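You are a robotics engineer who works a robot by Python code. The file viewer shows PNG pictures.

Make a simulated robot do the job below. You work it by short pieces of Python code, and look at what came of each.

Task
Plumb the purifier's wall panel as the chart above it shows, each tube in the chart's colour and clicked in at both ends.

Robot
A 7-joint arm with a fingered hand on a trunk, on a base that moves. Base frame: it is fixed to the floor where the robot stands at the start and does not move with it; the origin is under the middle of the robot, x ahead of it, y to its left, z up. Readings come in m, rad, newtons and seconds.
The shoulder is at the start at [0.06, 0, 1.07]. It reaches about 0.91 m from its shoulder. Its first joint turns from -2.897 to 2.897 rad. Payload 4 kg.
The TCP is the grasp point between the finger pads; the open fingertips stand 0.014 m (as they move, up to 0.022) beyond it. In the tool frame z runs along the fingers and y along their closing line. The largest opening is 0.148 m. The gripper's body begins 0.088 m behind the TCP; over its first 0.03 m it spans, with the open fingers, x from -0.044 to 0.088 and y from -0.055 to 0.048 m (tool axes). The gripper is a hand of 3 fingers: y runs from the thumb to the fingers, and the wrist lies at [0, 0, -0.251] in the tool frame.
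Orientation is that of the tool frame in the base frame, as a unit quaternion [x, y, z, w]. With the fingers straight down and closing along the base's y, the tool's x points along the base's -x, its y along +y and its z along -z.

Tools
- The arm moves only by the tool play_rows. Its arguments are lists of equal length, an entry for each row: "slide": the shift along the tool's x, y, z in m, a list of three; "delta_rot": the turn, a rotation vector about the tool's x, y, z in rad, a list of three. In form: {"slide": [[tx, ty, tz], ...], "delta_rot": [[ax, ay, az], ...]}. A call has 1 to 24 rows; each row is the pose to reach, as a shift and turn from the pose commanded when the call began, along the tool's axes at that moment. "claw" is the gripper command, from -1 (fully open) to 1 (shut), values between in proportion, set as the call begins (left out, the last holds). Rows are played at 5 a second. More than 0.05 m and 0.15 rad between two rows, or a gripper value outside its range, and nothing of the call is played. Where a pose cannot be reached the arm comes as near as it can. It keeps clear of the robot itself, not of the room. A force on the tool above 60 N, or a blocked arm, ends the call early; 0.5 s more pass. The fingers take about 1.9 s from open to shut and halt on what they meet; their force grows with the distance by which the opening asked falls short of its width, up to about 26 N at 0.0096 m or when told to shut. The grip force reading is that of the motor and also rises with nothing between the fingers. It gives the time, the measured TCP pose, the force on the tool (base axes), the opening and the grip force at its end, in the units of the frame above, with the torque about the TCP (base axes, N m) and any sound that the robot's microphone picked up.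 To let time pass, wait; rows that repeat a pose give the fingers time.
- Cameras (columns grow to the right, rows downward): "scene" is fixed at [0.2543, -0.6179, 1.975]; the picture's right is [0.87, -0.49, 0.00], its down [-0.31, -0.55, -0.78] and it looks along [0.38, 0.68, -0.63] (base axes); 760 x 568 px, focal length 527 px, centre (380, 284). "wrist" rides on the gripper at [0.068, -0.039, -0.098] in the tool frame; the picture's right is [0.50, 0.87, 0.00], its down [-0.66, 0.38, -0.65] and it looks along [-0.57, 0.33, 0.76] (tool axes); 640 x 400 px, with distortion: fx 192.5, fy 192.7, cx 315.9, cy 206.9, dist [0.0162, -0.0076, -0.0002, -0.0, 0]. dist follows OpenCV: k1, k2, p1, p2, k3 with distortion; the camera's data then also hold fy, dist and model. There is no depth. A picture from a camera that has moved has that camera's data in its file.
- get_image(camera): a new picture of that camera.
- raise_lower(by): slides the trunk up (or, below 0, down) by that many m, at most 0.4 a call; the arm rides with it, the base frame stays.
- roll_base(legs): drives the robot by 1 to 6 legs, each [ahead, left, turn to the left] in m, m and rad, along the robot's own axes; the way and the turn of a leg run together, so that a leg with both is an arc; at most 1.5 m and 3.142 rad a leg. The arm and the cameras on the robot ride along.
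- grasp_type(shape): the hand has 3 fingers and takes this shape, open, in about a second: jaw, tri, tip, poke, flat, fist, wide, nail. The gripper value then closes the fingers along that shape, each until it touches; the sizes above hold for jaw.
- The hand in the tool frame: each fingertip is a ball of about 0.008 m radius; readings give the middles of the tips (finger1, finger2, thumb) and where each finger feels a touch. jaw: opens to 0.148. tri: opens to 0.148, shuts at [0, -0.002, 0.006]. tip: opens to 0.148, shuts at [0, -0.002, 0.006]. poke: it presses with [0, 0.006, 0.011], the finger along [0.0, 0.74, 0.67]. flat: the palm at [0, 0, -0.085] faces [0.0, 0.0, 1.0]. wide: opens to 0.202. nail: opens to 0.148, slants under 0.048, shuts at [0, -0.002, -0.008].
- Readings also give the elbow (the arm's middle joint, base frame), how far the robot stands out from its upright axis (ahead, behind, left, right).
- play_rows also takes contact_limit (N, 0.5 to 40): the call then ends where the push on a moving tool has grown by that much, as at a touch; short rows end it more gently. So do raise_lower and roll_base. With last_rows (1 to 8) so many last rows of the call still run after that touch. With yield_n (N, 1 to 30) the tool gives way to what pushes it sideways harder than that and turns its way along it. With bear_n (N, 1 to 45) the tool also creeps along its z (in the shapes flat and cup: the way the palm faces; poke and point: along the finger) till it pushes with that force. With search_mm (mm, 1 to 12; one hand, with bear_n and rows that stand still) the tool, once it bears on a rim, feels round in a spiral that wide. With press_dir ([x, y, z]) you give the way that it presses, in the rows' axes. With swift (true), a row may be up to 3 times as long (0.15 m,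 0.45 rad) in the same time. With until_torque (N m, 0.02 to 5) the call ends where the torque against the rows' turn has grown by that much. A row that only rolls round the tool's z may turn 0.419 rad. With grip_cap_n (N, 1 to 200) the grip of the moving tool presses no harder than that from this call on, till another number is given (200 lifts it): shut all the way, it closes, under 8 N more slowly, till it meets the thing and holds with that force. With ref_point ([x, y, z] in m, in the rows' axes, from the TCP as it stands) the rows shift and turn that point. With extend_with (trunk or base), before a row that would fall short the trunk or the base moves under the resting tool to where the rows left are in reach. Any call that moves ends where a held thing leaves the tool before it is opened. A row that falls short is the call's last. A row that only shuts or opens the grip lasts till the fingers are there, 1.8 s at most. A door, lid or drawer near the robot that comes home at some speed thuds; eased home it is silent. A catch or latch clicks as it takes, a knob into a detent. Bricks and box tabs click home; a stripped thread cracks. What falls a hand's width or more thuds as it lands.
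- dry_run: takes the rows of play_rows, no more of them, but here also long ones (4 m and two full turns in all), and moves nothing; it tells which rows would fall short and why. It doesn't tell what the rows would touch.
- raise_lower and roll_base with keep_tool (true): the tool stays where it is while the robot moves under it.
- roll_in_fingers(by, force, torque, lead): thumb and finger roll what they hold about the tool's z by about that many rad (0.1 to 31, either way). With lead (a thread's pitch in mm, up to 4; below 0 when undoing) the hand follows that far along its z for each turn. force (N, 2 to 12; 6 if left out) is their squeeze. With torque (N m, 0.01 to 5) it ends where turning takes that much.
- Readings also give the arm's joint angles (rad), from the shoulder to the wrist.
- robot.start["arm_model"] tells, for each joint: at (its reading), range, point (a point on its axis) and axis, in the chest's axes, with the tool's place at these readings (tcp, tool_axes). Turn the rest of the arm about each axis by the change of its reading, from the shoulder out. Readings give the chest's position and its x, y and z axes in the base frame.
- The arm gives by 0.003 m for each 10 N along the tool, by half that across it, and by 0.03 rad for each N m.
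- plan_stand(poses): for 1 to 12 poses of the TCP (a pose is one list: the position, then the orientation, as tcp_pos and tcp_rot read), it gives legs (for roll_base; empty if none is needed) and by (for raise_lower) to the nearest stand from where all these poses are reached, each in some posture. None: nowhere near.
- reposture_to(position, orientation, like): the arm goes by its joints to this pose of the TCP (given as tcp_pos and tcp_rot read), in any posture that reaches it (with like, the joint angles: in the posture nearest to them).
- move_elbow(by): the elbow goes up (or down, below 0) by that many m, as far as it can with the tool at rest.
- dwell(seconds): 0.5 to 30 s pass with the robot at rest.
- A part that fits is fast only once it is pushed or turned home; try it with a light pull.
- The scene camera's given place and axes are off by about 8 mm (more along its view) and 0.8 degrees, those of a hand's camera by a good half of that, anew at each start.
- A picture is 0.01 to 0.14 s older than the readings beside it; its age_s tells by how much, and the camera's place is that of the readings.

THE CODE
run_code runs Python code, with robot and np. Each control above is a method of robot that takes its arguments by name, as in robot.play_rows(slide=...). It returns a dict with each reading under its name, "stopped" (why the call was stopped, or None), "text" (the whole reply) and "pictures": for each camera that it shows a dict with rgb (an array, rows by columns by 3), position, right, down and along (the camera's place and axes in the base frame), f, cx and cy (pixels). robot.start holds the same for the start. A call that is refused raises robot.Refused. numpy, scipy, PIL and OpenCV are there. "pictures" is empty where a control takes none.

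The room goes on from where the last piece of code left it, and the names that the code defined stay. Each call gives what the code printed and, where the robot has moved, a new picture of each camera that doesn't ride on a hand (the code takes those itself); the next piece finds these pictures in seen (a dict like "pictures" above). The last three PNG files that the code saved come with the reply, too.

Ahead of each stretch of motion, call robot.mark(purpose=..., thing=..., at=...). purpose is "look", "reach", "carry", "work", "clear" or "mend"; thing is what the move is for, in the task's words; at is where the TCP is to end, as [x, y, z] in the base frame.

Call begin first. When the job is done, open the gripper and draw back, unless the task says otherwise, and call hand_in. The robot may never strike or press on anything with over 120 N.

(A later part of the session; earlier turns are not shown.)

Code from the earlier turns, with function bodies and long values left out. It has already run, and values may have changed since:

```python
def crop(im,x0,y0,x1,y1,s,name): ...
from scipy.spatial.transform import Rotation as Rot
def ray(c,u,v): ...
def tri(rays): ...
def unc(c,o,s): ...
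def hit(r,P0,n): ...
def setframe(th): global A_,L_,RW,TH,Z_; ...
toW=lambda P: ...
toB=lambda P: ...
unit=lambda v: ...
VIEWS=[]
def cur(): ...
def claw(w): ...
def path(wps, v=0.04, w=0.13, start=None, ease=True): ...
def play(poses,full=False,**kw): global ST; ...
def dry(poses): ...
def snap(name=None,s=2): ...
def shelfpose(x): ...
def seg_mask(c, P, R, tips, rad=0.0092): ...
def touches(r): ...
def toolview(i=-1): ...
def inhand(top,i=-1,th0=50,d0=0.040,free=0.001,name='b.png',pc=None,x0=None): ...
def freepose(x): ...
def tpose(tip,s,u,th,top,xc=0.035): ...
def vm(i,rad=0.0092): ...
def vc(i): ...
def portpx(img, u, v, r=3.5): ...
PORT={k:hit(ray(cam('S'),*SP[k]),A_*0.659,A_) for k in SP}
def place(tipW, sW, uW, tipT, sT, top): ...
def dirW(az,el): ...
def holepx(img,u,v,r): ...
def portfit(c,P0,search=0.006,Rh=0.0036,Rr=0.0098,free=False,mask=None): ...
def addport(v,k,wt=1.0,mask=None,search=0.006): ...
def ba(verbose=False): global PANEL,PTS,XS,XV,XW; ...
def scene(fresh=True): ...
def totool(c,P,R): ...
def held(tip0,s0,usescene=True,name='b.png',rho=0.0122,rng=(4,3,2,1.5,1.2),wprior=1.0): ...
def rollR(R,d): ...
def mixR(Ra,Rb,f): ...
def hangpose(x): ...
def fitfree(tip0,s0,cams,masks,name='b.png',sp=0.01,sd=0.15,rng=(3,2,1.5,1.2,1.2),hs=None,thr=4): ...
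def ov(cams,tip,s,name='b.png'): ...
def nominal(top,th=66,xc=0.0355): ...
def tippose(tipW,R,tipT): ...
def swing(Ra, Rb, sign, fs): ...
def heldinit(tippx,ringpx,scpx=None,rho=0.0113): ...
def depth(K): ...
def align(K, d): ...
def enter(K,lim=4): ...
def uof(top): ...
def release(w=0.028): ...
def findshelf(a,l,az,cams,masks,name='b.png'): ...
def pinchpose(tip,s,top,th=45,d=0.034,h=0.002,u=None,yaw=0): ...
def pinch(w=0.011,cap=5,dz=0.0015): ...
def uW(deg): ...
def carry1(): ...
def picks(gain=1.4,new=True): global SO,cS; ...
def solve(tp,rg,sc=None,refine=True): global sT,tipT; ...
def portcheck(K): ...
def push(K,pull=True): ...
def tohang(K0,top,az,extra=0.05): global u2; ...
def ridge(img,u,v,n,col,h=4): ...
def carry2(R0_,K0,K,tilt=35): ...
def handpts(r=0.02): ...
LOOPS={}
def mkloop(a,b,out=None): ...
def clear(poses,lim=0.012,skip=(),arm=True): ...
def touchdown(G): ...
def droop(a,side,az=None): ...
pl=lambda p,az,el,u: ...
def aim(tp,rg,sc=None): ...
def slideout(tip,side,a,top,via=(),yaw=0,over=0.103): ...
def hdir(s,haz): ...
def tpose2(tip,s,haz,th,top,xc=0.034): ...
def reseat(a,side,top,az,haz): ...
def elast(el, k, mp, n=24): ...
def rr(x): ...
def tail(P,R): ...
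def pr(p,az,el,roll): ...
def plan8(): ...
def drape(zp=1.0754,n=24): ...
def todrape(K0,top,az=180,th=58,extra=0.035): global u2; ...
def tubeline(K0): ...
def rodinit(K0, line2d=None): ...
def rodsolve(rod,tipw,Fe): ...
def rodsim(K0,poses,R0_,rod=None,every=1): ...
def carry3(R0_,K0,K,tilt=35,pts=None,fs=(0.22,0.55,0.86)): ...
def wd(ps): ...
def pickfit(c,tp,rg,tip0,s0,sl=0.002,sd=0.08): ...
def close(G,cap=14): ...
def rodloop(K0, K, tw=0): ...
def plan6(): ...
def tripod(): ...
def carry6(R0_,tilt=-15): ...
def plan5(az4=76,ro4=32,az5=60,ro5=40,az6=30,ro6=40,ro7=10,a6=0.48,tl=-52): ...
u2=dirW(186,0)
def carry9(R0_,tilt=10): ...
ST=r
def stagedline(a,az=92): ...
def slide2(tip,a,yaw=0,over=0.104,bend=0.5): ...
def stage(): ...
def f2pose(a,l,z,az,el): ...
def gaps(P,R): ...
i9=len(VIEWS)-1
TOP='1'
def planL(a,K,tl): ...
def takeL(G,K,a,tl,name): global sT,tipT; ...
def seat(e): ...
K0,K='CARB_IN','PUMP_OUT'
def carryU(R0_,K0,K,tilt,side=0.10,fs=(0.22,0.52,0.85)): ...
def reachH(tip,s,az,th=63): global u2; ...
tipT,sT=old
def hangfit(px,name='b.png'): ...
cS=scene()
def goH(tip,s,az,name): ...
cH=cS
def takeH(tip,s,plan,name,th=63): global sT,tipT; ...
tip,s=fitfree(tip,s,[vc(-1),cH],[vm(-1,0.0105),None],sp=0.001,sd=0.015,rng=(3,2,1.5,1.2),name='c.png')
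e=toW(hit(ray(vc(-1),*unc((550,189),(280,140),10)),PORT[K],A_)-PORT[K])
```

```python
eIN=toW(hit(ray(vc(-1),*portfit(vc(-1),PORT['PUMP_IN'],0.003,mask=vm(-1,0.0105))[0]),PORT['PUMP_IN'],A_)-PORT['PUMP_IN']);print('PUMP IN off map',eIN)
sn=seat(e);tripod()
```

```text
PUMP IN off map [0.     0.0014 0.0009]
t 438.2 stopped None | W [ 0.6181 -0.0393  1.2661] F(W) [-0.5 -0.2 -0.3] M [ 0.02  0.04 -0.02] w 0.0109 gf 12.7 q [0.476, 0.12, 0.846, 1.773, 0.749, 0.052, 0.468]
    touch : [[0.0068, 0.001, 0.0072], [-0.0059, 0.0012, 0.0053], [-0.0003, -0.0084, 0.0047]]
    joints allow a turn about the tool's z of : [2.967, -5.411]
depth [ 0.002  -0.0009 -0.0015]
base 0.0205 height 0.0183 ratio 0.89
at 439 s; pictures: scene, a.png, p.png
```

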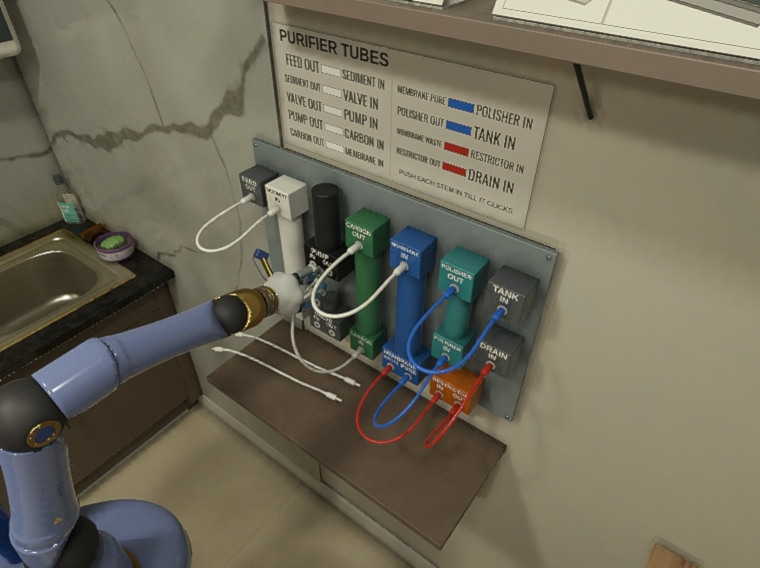

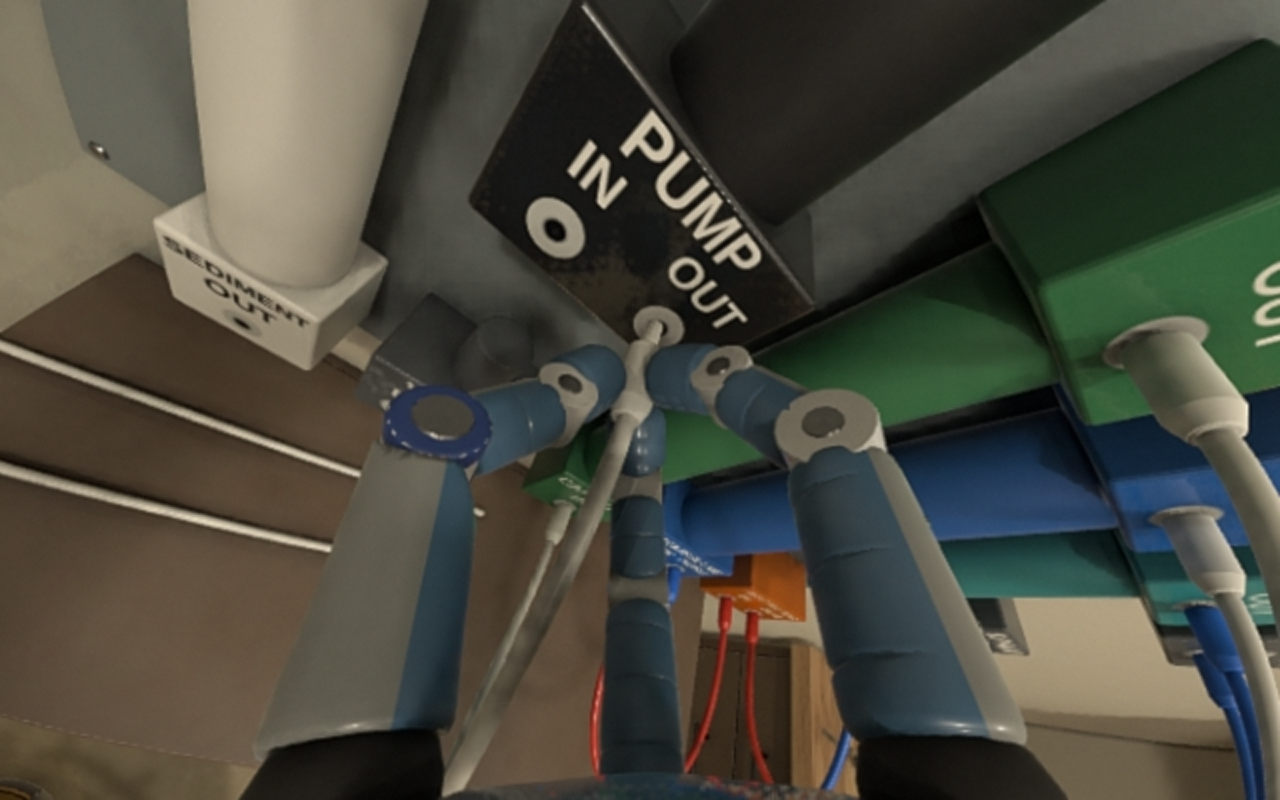

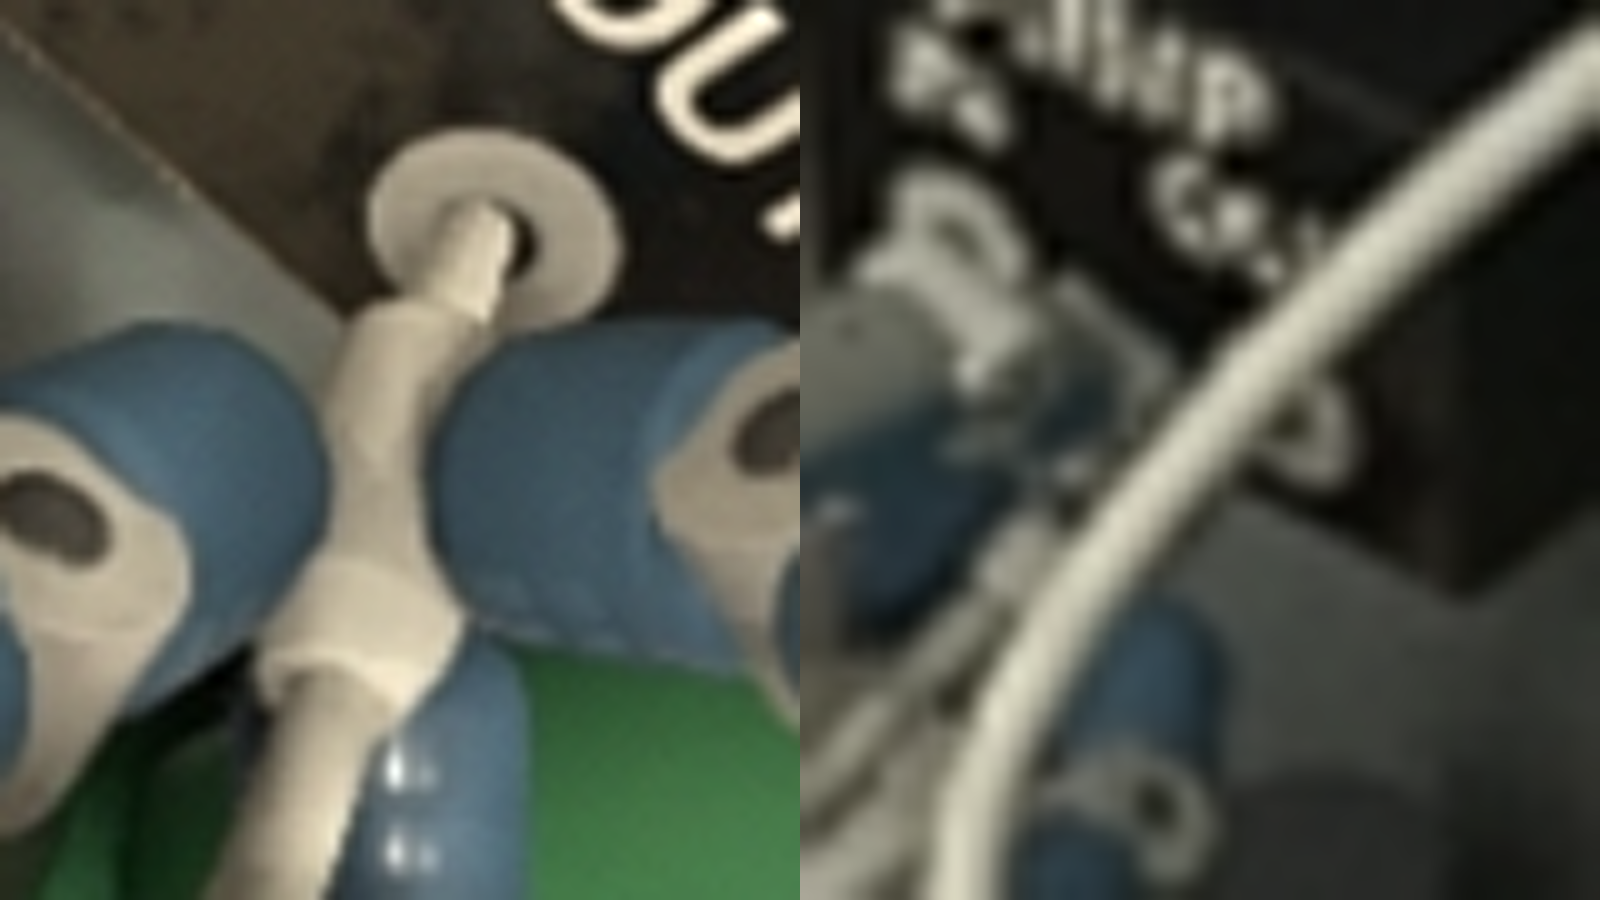

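```python
def goin(K):
    P,R=cur();d=depth(K);lat=-toB([0,d[1],d[2]])*0.9
    r=play([(P+lat+A_*x,R) for x in(0.0005,0.0025,0.0045)],contact_limit=4);print('depth',depth(K));sn=False
    if depth(K)[0]>0.004 and not r['stopped']:sn=push(K)
    snap('a.png')
    if not sn:picks(new=False)
    return sn
sn=goin(K);tripod()
```

```text
t 439.4 stopped None | W [ 0.6206 -0.0383  1.2686] F(W) [-2.2 -2.1 -0.1] M [ 0.02  0.08 -0.1 ] w 0.0119 gf 13.1 q [0.374, 0.122, 0.74, 1.758, 0.705, 0.061, 0.518]
    touch : [[0.0058, 0.001, 0.0059], [-0.0055, 0.001, 0.0053], [-0.0002, -0.0082, 0.0045]]
    joints allow a turn about the tool's z of : [2.967, -5.411]
depth [0.0045 0.0001 0.0011]
t 440.9 stopped None | W [ 0.6349 -0.0379  1.2689] F(W) [-19.7  -3.8  -1.9] M [-0.05  0.06  0.  ] w 0.0119 gf 12.6 q [0.126, 0.157, 0.49, 1.696, 0.6, 0.08, 0.63]
    touch : [[0.0051, 0.0027, 0.0063], [-0.0074, 0.001, 0.0051], [-0.0002, -0.0076, 0.0051]]
    joints allow a turn about the tool's z of : [2.967, -5.411]
    heard : snap
depth [0.0188 0.0004 0.0011]
SNAP
t 441.8 stopped None | W [ 0.6302 -0.0385  1.2664] F(W) [10.5 -0.4  1.5] M [ 0.01 -0.08 -0.03] w 0.0099 gf 13.1 q [0.293, 0.14, 0.663, 1.737, 0.681, 0.054, 0.541]
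    touch : [[0.0058, 0.0014, 0.0076], [-0.0066, 0.0022, 0.0053], [-0.0002, -0.0075, 0.0048]]
    joints allow a turn about the tool's z of : [2.967, -5.411]
pull depth [ 0.0141 -0.0003 -0.0011]
base 0.0210 height 0.0161 ratio 0.77
at 442 s; pictures: scene, a.png
```

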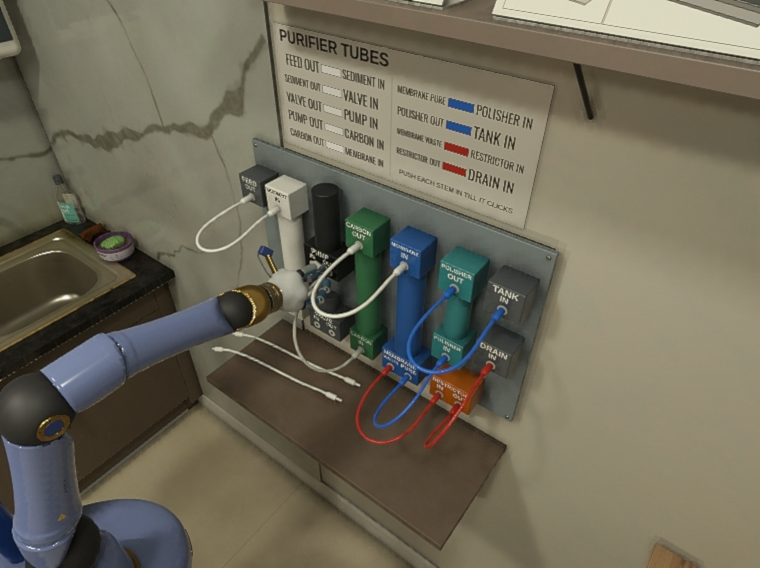

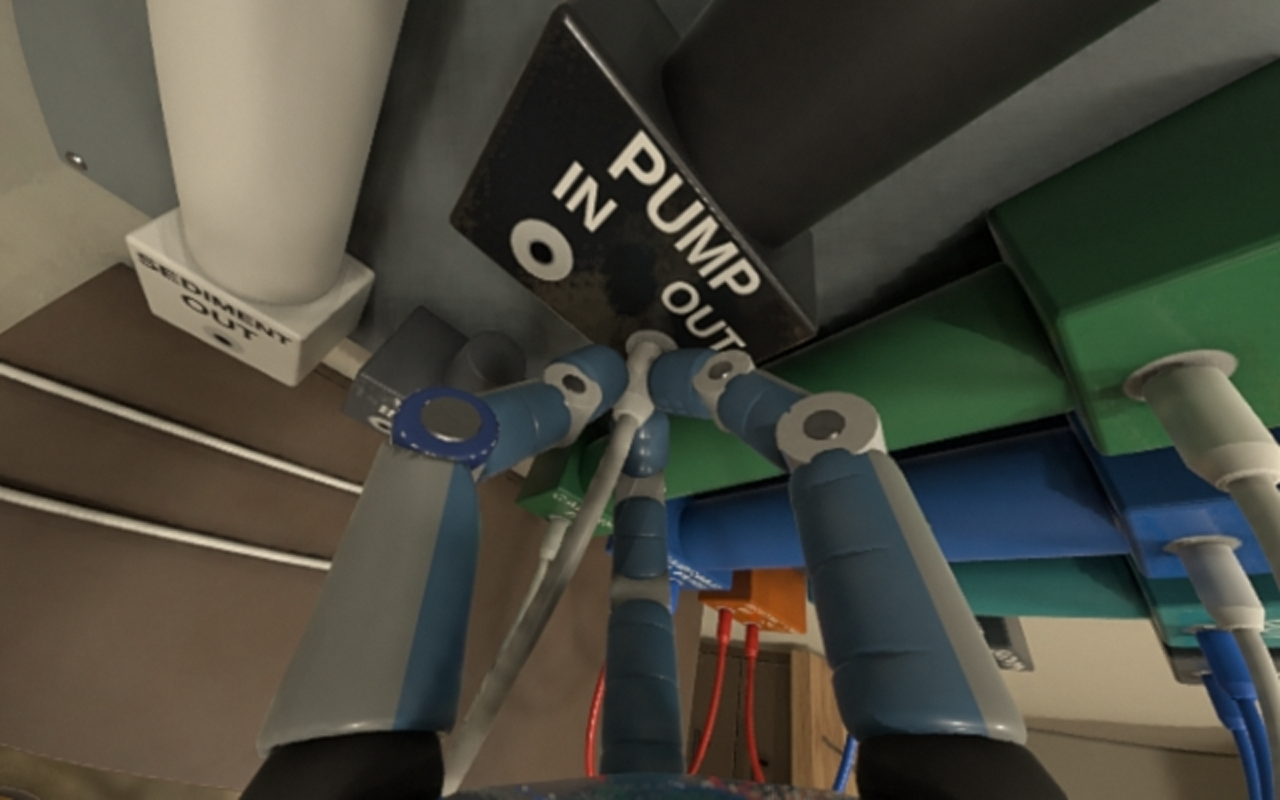

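```python
LOOPS['CARB_IN']=rodloop('CARB_IN','PUMP_OUT',-110);cS=scene();ia=i9+1;print(toW(VIEWS[ia]['P']))
t7,res_=tri([ray(vc(i9),422/2,188/2),ray(vc(ia),696/2,447/2),ray(cS,212.5,348.5)]);print(toW(t7),res_)
t7,s7=fitfree(t7,dirW(96,-25),[vc(i9),vc(ia),cS],[vm(i9),vm(ia),None],sp=0.002,sd=0.05,rng=(3,2,1.5,1.2),name='c.png')
t9,res_=tri([ray(vc(ia),745/2,532/2),ray(cS,233,333.5)]);print(toW(t9),res_)
t9,s9=fitfree(t9,dirW(96,-23),[vc(ia),vc(ia+1),cS],[vm(ia),vm(ia+1),None],sp=0.003,sd=0.05,rng=(3,2,1.5,1.2),name='b.png')
P,R=cur();u=uof(TOP);G=tpose2(t7,s7,92,59,'1');un=unit(Z_-s7*s7[2]);pre=(G[0]+un*0.024,G[1])
print('turn',np.degrees(Rot.from_matrix(R.T@G[1]).as_rotvec()).round(0))
def toL(G,pre,P,R,u):
    return [(P+u*0.028-A_*0.035,R),(toB([0.525,0.06,1.24]),mixR(R,G[1],0.22)),(toB([0.50,0.21,1.10]),mixR(R,G[1],0.62)),(pre[0]+toB([-0.008,-0.008,0.06]),mixR(R,G[1],0.92)),pre]
psA=path(toL(G,pre,P,R,u));wd(psA);LOOPS['n']=stagedline(toW(t9)[0],96);clear(psA+[G],lim=0.02);LOOPS.pop('n')
old=(tipT,sT);tipT,sT=nominal('1',76,0.0345);K='VALVE_OUT'
for tl in(15,30,45):
    print(tl,end='');clear([place(PORT[K]+A_*d,A_,uW(tl),tipT,sT,TOP) for d in(-0.014,0.016)],lim=0.04,arm=False,skip=('VALVE',))
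psB=path(planL(0.54,K,30),start=G);wd(psB);clear(psB,lim=0.025,arm=False)
for P_,R_ in psB[4::2]:print(toW(P_+R_@tipT).round(3),tail(P_,R_).round(3))
r=dry(psA+[G]+psB);tipT,sT=old
```

```text
[0.4707 0.3022 0.929 ]
[0.5403 0.3257 0.8895] [np.float64(0.0004941954846444383), np.float64(0.0006580478316326626), np.float64(0.0008845737803573886)]
fit n [110, 72, 41] rms 0.42 sd [0.0001 0.0001 0.0002 0.0042 0.0071]
tip W [0.5416 0.3257 0.8883] dir W [-0.0817  0.8972 -0.4339]
[0.6116 0.3203 0.8966] [np.float64(0.0013098558157166127), np.float64(0.00130985581571666)]
fit n [92, 95, 26] rms 0.59 sd [0.0008 0.0004 0.0005 0.0366 0.005 ]
tip W [0.6248 0.3233 0.889 ] dir W [-0.1477  0.9274 -0.3437]
turn [ 81.  -0. -69.]
wrist-shoulder min 0.412 max 0.581
  near PUMP [(0, 'f', 0.019)]
  near loop CARB_IN [(0, 'f', 0.004), (1, 'f', 0.016), (2, 'f', 0.007)]
  near shelf [(18, 'f', 0.005)]
15  near loop CARB_IN [(0, 'f', 0.02), (1, 'p', 0.018)]
  near CARB_OUT [(1, 'f', 0.032)]
30  near loop CARB_IN [(0, 'f', 0.017), (1, 'f', 0.024)]
  near CARB_OUT [(1, 'f', 0.032)]
45  near loop CARB_IN [(0, 'f', 0.018), (1, 'f', 0.03)]
  near CARB_OUT [(1, 'f', 0.033)]
wrist-shoulder min 0.301 max 0.571
  near shelf [(0, 'f', 0.019)]
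  near loop CARB_IN [(23, 'f', 0.017), (24, 'f', 0.014), (25, 'f', 0.017)]
[0.539 0.403 1.057] [0.53  0.208 0.741]
[0.537 0.455 1.125] [0.523 0.271 0.789]
[0.524 0.484 1.201] [0.495 0.312 0.85 ]
[0.481 0.468 1.221] [0.417 0.308 0.868]
[0.456 0.404 1.209] [0.352 0.258 0.865]
[0.473 0.325 1.197] [0.335 0.207 0.859]
[0.496 0.242 1.186] [0.336 0.155 0.847]
[0.516 0.161 1.169] [0.343 0.104 0.83 ]
[0.535 0.082 1.146] [0.356 0.048 0.807]
[0.564 0.011 1.115] [ 0.383 -0.004  0.775]
[ 0.625 -0.027  1.083] [ 0.445 -0.029  0.739]
45 rows; dry: every row is in reach
fingertips at the last pose, as now bent (base frame): [[0.567, 0.212, 1.086], [0.571, 0.195, 1.077], [0.563, 0.212, 1.065]]
at 442 s; pictures: scene, c.png, b.png
```

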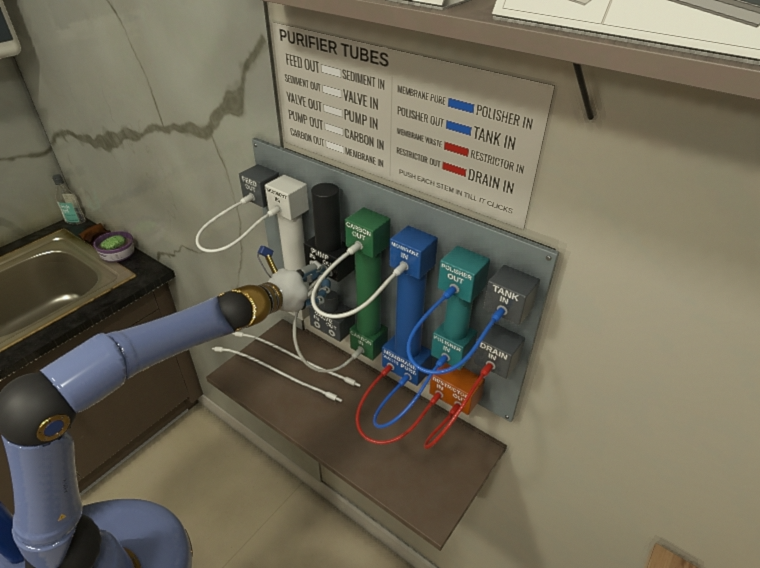

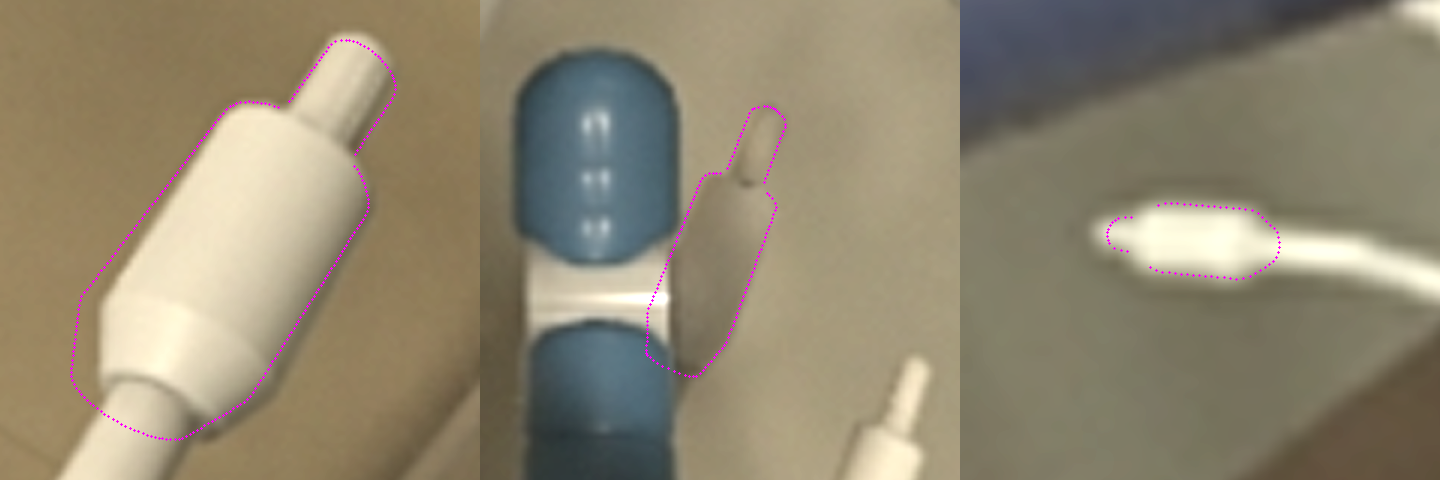

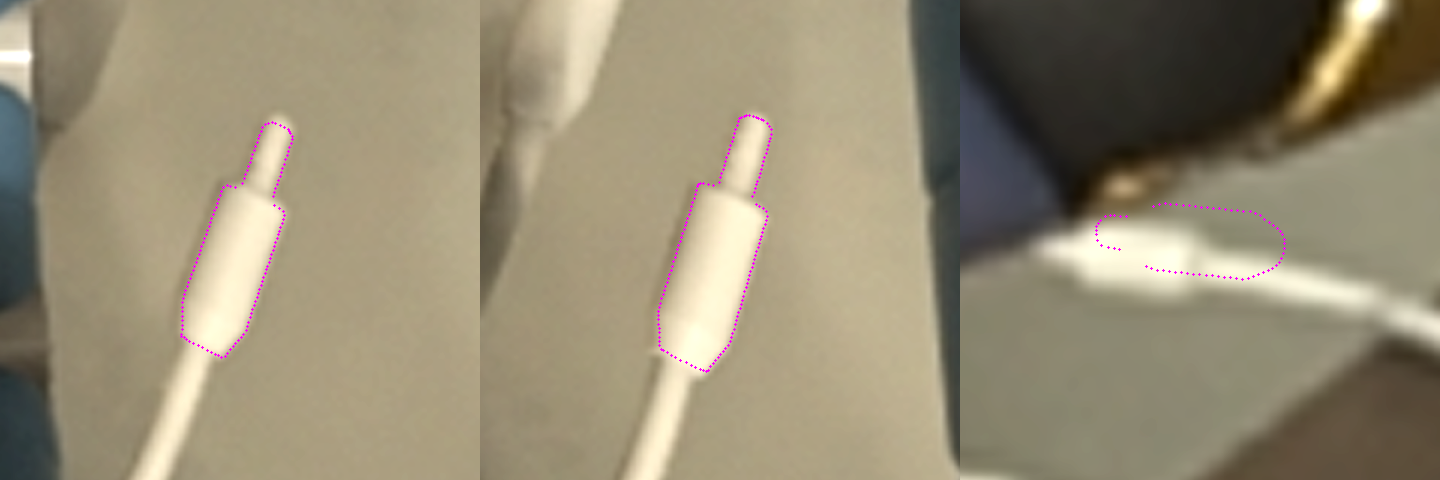

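```python
t9=toB([0.6116,0.3203,0.8966]);s9=dirW(96,-21)
def goL(G,pre,name,first):
    P,R=cur();u=uof(TOP)
    robot.mark(purpose='clear',thing='white tube in '+name,at=(P+u*0.028-A_*0.035).tolist())
    r=play([(P-A_*0.001*i,R) for i in(0,1,2)],claw=claw(0.027));print(ST['fingertips']);P,R=cur()
    w=toL(G,pre,P,R,u);w[1]=(toB(first),w[1][1]);psA=path(w);clear(psA,lim=0.015)
    robot.mark(purpose='reach',thing='next white tube',at=G[0].tolist())
    r=play(psA[:3])
    if not r['stopped']:r=play(psA[3:],claw=claw(0.031))
    snap('a.png')
goL(G,pre,'PUMP OUT',[0.525,0.06,1.255])
tip,s=fitfree(t7,s7,[vc(-1),vc(ia)],[vm(-1),vm(ia)],sp=0.001,sd=0.03,rng=(3,2,1.5,1.2))
```

```text
t 444.8 stopped None | W [ 0.6244 -0.038   1.2675] F(W) [ 0.3  0.7 -0.5] M [ 0.01 -0.04 -0.01] w 0.0267 gf 0.1 q [0.356, 0.127, 0.726, 1.756, 0.71, 0.052, 0.515]
    joints allow a turn about the tool's z of : [2.967, -5.411]
[[0.018, 0.0106, 0.0059], [-0.0185, 0.0108, 0.0065], [-0.0001, -0.0216, 0.0063]]
  near loop CARB_IN [(0, 'f', 0.005), (2, 'f', 0.014)]
t 445.9 stopped None | W [ 0.5539 -0.0145  1.2834] F(W) [-0.7  0.2  0.4] M [-0.01 -0.05  0.01] w 0.0267 gf 0.0 q [0.623, -0.157, 0.812, 1.906, 1.318, 0.375, -0.03]
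    joints allow a turn about the tool's z of : [2.967, -2.967]
t 449.5 stopped None | W [0.5423 0.3028 0.9309] F(W) [-0.3  0.   0.1] M [-0.01  0.    0.02] w 0.0304 gf 0.0 q [-0.396, 0.923, 0.572, 1.216, 0.134, 0.92, -0.309]
    joints allow a turn about the tool's z of : [3.665, -3.142]
fit n [85, 73] rms 0.42 sd [0.0002 0.0002 0.0003 0.009  0.0064]
tip W [0.54   0.3251 0.8893] dir W [-0.0525  0.8824 -0.4676]
at 449 s; pictures: scene, a.png, b.png
```

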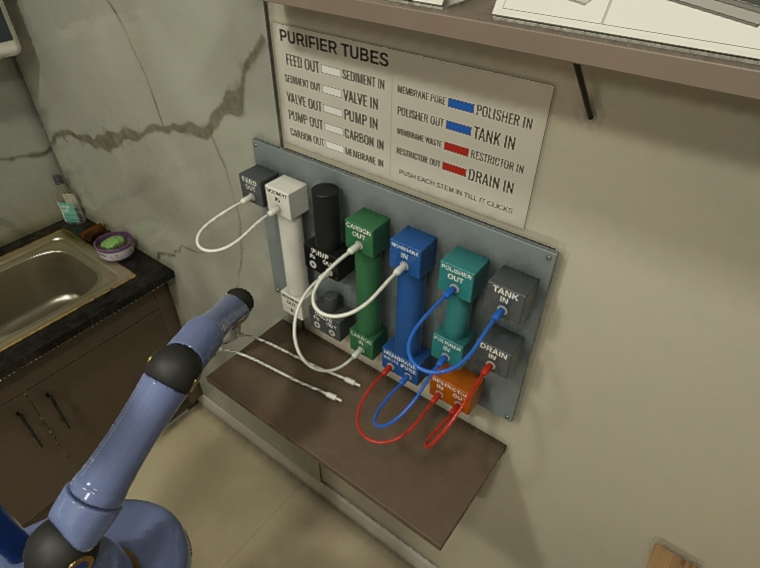

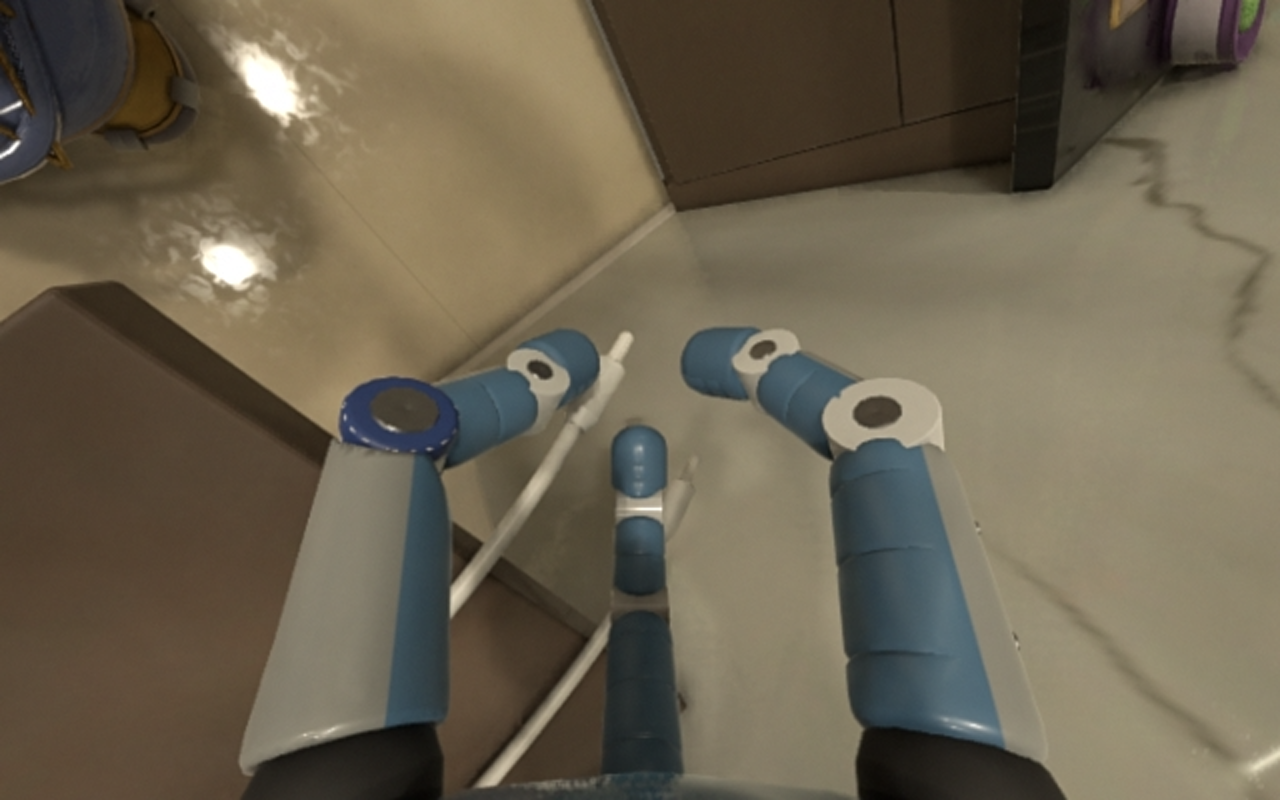

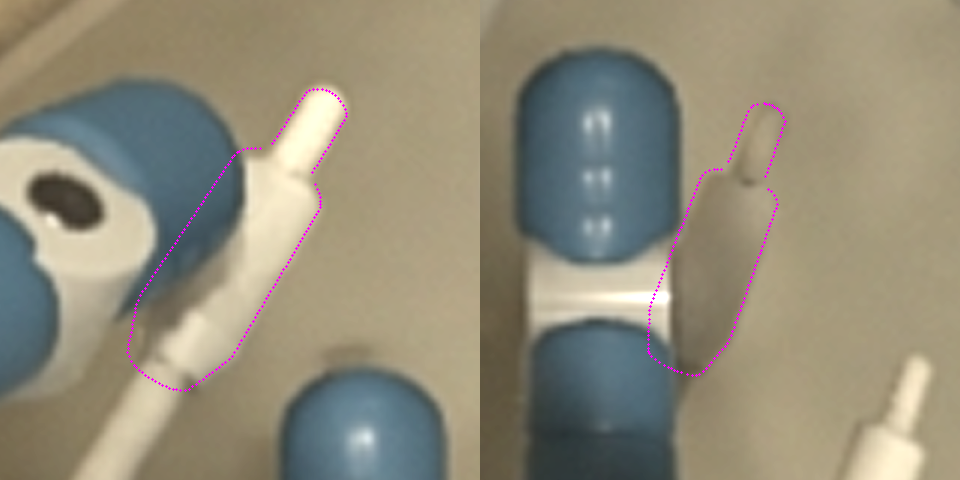

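```python
tip=toB([0.5405,0.326,0.8895]);s=unit(toB([-0.115,0.905,-0.41]));ov([vc(-1),vc(i9)],tip,s,'b.png')
K='VALVE_OUT';G=tpose2(tip,s,93,59,'1',0.035);G=(G[0]-Z_*0.0005,G[1]);LOOPS['n']=stagedline(0.612,96);clear([G],lim=0.02);LOOPS.pop('n')
def planL(a,K,tl):
    pw=toW(PORT[K])
    return [pr([a,0.37,1.01],88,-22,8),pr([a-0.003,0.46,1.135],85,-3,18),pr([a*0.6+0.185,0.49,1.225],76,6,26),pr([0.455,0.41,1.21],56,0,28),pr([0.505,(0.41+pw[1])/2+0.03,1.175],24,-3,(26+tl)/2),pr([0.575,pw[1]+0.045,1.10],4,-1,tl),place(PORT[K]-A_*0.014,A_,uW(tl),tipT,sT,TOP)]
tipT,sT=nominal('1',72,0.0345);psB=path(planL(0.54,K,36),start=G);wd(psB);clear(psB,lim=0.02);r=dry([G]+psB)
if 'every row' in r['text']:takeL(G,K,0.54,36,'VALVE OUT')
```

```text
near shelf [(0, 'f', 0.003)]
  near loop n [(0, 'f', 0.013)]
wrist-shoulder min 0.310 max 0.573
  near shelf [(0, 'f', 0.017)]
  near loop CARB_IN [(24, 'f', 0.018), (25, 'f', 0.018)]
27 rows; dry: every row is in reach
fingertips at the last pose, as now bent (base frame): [[0.574, 0.221, 1.092], [0.577, 0.185, 1.078], [0.565, 0.215, 1.054]]
t 450.8 stopped None | W [0.5467 0.2906 0.9068] F(W) [-0.1  0.5  0.1] M [-0.01  0.03  0.01] w 0.0304 gf 0.0 q [-0.344, 0.962, 0.595, 1.253, 0.148, 0.867, -0.382]
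    joints allow a turn about the tool's z of : [3.84, -3.142]
off [-0.002   0.0003  0.0015]
t 452.3 stopped None | W [0.5435 0.2912 0.909 ] F(W) [ 0.2  0.2 -0.1] M [-0.01  0.01  0.01] w 0.0108 gf 9.1 q [-0.344, 0.958, 0.597, 1.255, 0.147, 0.874, -0.387]
    mean force : [0.19, 0.22, 0.14]
    touch : [[0.0073, 0.0055, 0.008], [-0.0065, 0.0044, 0.0041], [-0.0008, -0.0071, 0.005]]
    joints allow a turn about the tool's z of : [3.84, -3.142]
tips [[0.0124, 0.0065, 0.0051], [-0.0102, 0.0071, 0.0057], [-0.0004, -0.0121, 0.0064]]
sides [0.0226 0.0216 0.0226]
base 0.0216 height 0.0199 ratio 0.92
True
t 455.9 stopped None | W [0.4334 0.3761 1.211 ] F(W) [ 0.6 -0.8 -0.1] M [-0.02 -0.02  0.01] w 0.0096 gf 9.5 q [0.356, 0.414, 1.676, 2.059, 0.773, -0.302, -0.586]
    touch : [[0.0051, 0.0043, 0.0073], [-0.0076, 0.0025, 0.0053], [-0.0023, -0.0058, 0.0045]]
    joints allow a turn about the tool's z of : [5.061, -4.014]
t 459.2 stopped None | W [ 0.6038 -0.0306  1.0745] F(W) [0.1 0.3 0. ] M [ 0.02 -0.01  0.  ] w 0.0102 gf 9.2 q [0.482, 0.653, 1.161, 2.162, 0.564, -0.949, -0.494]
    touch : [[0.0053, 0.0051, 0.0065], [-0.007, 0.0037, 0.0051], [-0.0022, -0.0055, 0.0051]]
    joints allow a turn about the tool's z of : [4.887, -5.76]
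base 0.0200 height 0.0177 ratio 0.88
at 460 s; pictures: scene, b.png, a.png, p.png
```

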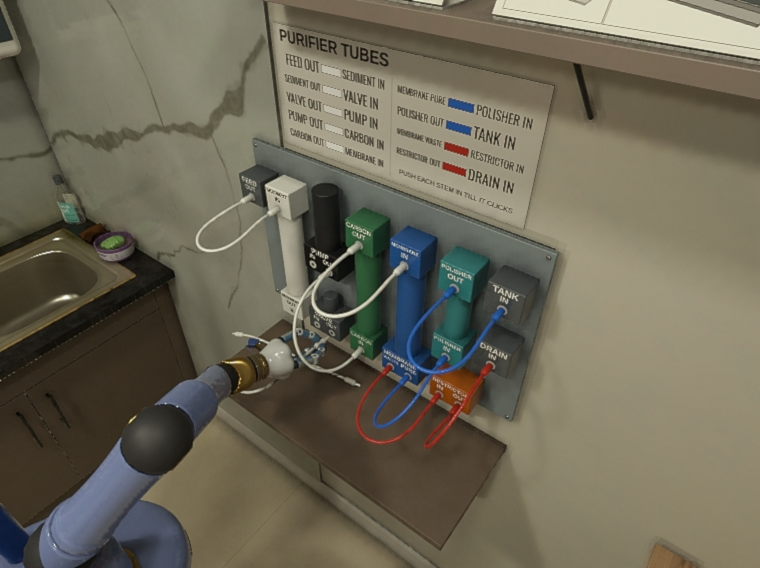

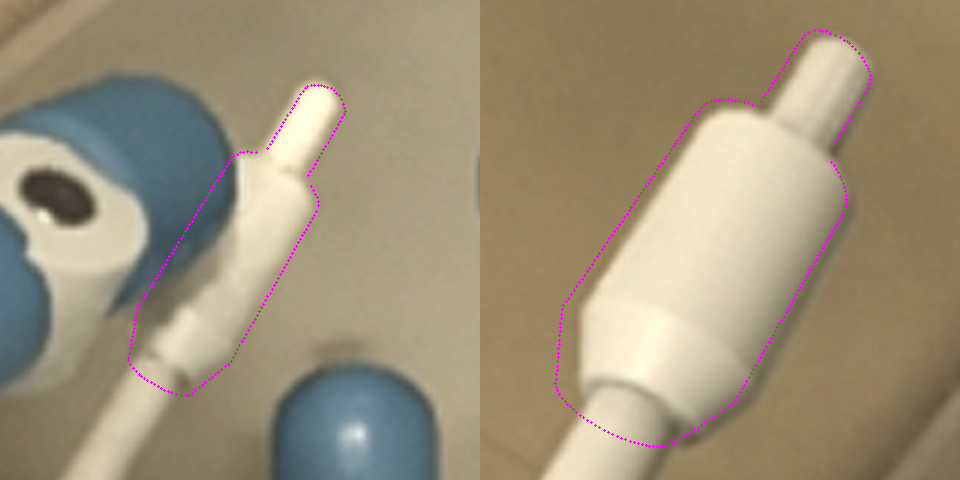

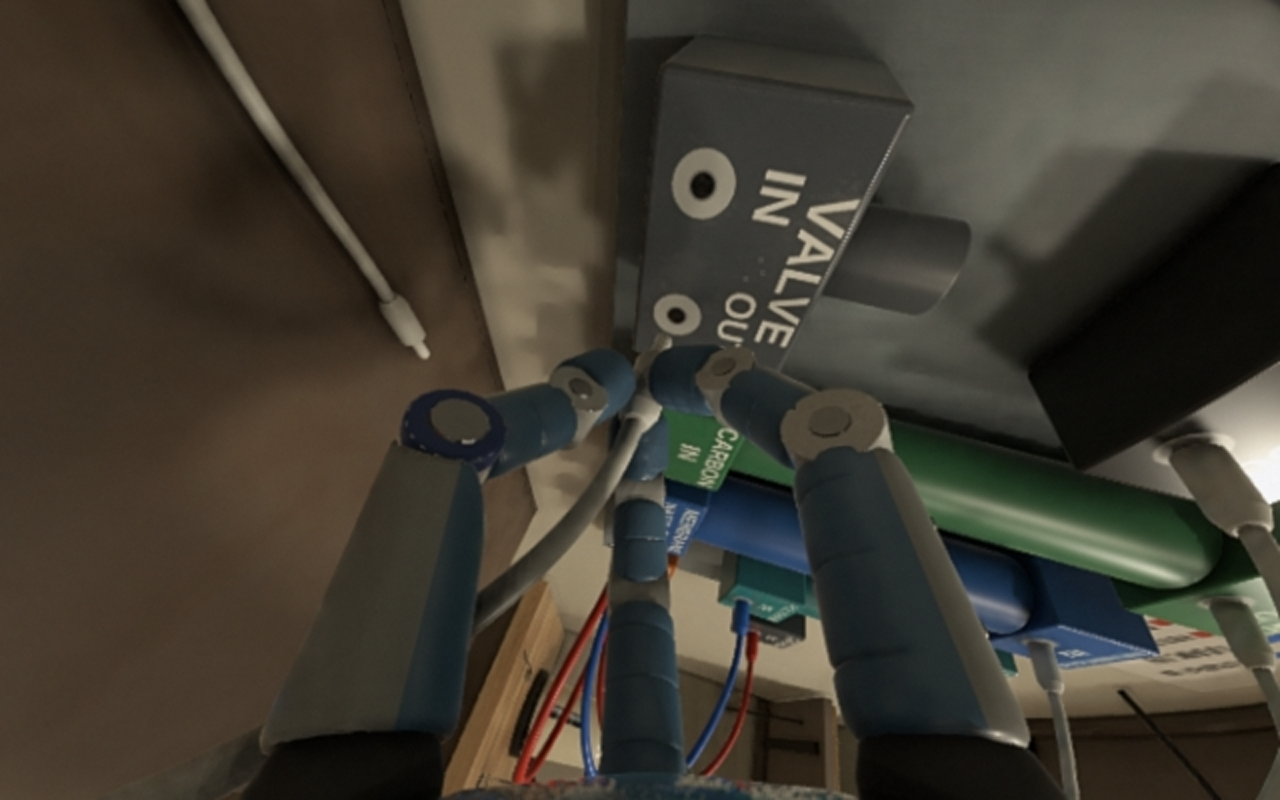

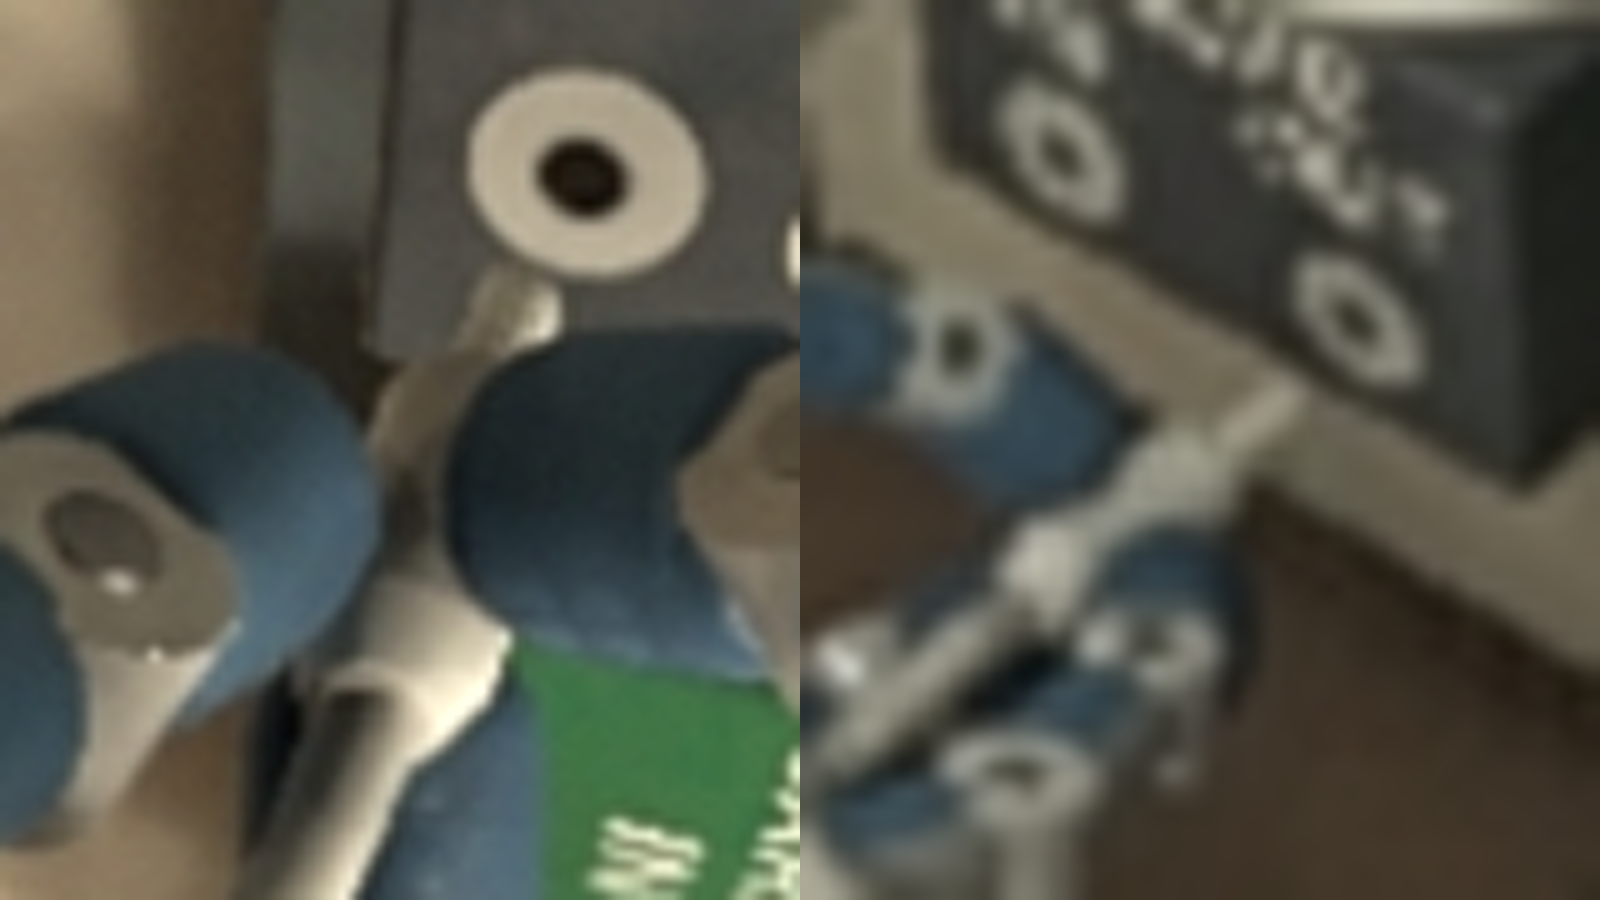

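```python
solve((520,302),(358,725),(1288,392)); e=portcheck(K)
print(e)
```

```text
[ 0.   0.1 -0.1  0.2  0.3 -0.2  0.   0.1  0.3  1.1]
init [0.0071 0.0079 0.0385] [0.2217 0.187  0.957 ]
fit n [63] rms 0.37 sd [0.0002 0.0001 0.0002 0.0076 0.0039]
tipT [0.008  0.0071 0.0384] sT [0.2431 0.1581 0.957 ] theta 73.1 d [0.0112 0.0115 0.0117] ax [-0.0316 -0.0358 -0.0363]
  tip W [ 0.6436 -0.0334  1.0739] dir W [ 0.9997 -0.0219 -0.0144]
off [-0.0127 -0.0019 -0.0013] dir [ 0.9993 -0.0375 -0.0056]
port seen off map [0.     0.0003 0.0005] 0.06
[0.     0.0003 0.0005]
at 460 s; pictures: c.png, b.png
```

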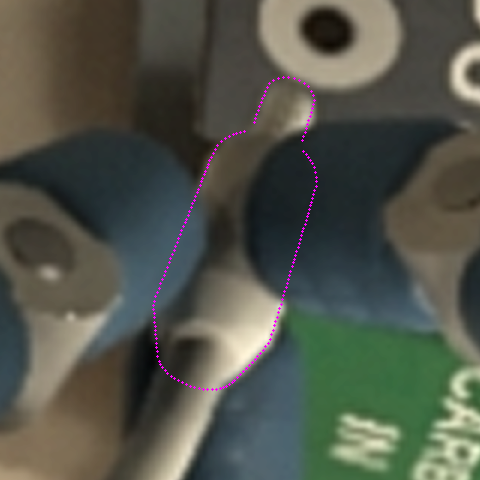

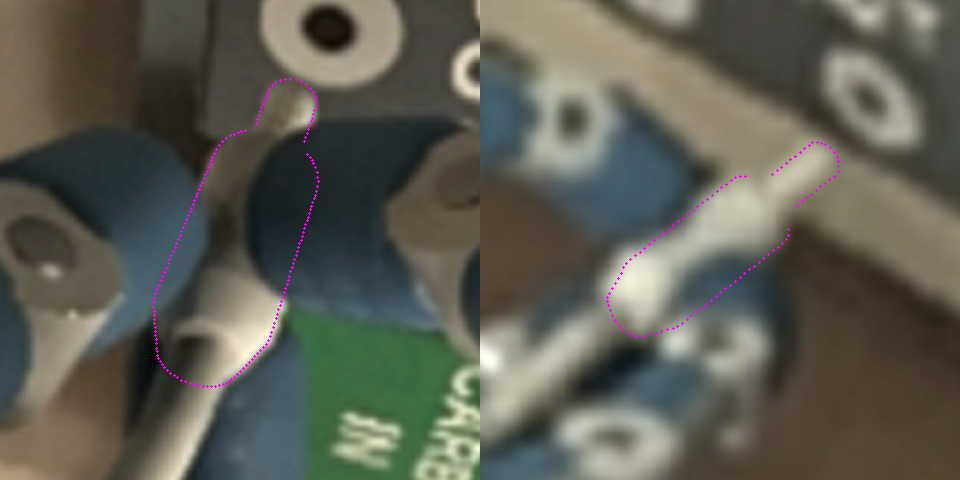

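```python
sn=seat(e)
print(sn)
```

```text
t 461.5 stopped None | W [ 0.6198 -0.0302  1.0761] F(W) [-0.4  1.4 -0.6] M [-0.01 -0.04  0.03] w 0.0095 gf 10.8 q [0.478, 0.681, 1.147, 2.112, 0.522, -0.897, -0.504]
    touch : [[0.0055, 0.0049, 0.0065], [-0.0064, 0.0045, 0.0055], [0.0, -0.0046, 0.005]]
    joints allow a turn about the tool's z of : [4.887, -5.76]
depth [ 0.0034 -0.0004  0.0003]
t 463.3 stopped None | W [ 0.6341 -0.0292  1.0769] F(W) [-13.1  -0.1  -1.9] M [0.03 0.03 0.  ] w 0.0107 gf 13.0 q [0.435, 0.705, 1.117, 2.051, 0.532, -0.88, -0.532]
    touch : [[0.0036, 0.0046, 0.0052], [-0.0068, 0.0033, 0.0057], [-0.0024, -0.0063, 0.0055]]
    joints allow a turn about the tool's z of : [4.887, -5.934]
    heard : snap
depth [0.0177 0.0006 0.001 ]
SNAP
t 464.4 stopped None | W [ 0.6303 -0.0307  1.0765] F(W) [ 7.8 -0.5 -1.2] M [ 0.02 -0.04  0.07] w 0.0092 gf 13.0 q [0.45, 0.695, 1.124, 2.073, 0.522, -0.885, -0.515]
    touch : [[0.0051, 0.0059, 0.0071], [-0.0063, 0.0049, 0.0053], [-0.0007, -0.0053, 0.0047]]
    joints allow a turn about the tool's z of : [4.887, -5.76]
pull depth [ 0.0139 -0.0008  0.0008]
True
at 464 s; pictures: scene, a.png
```

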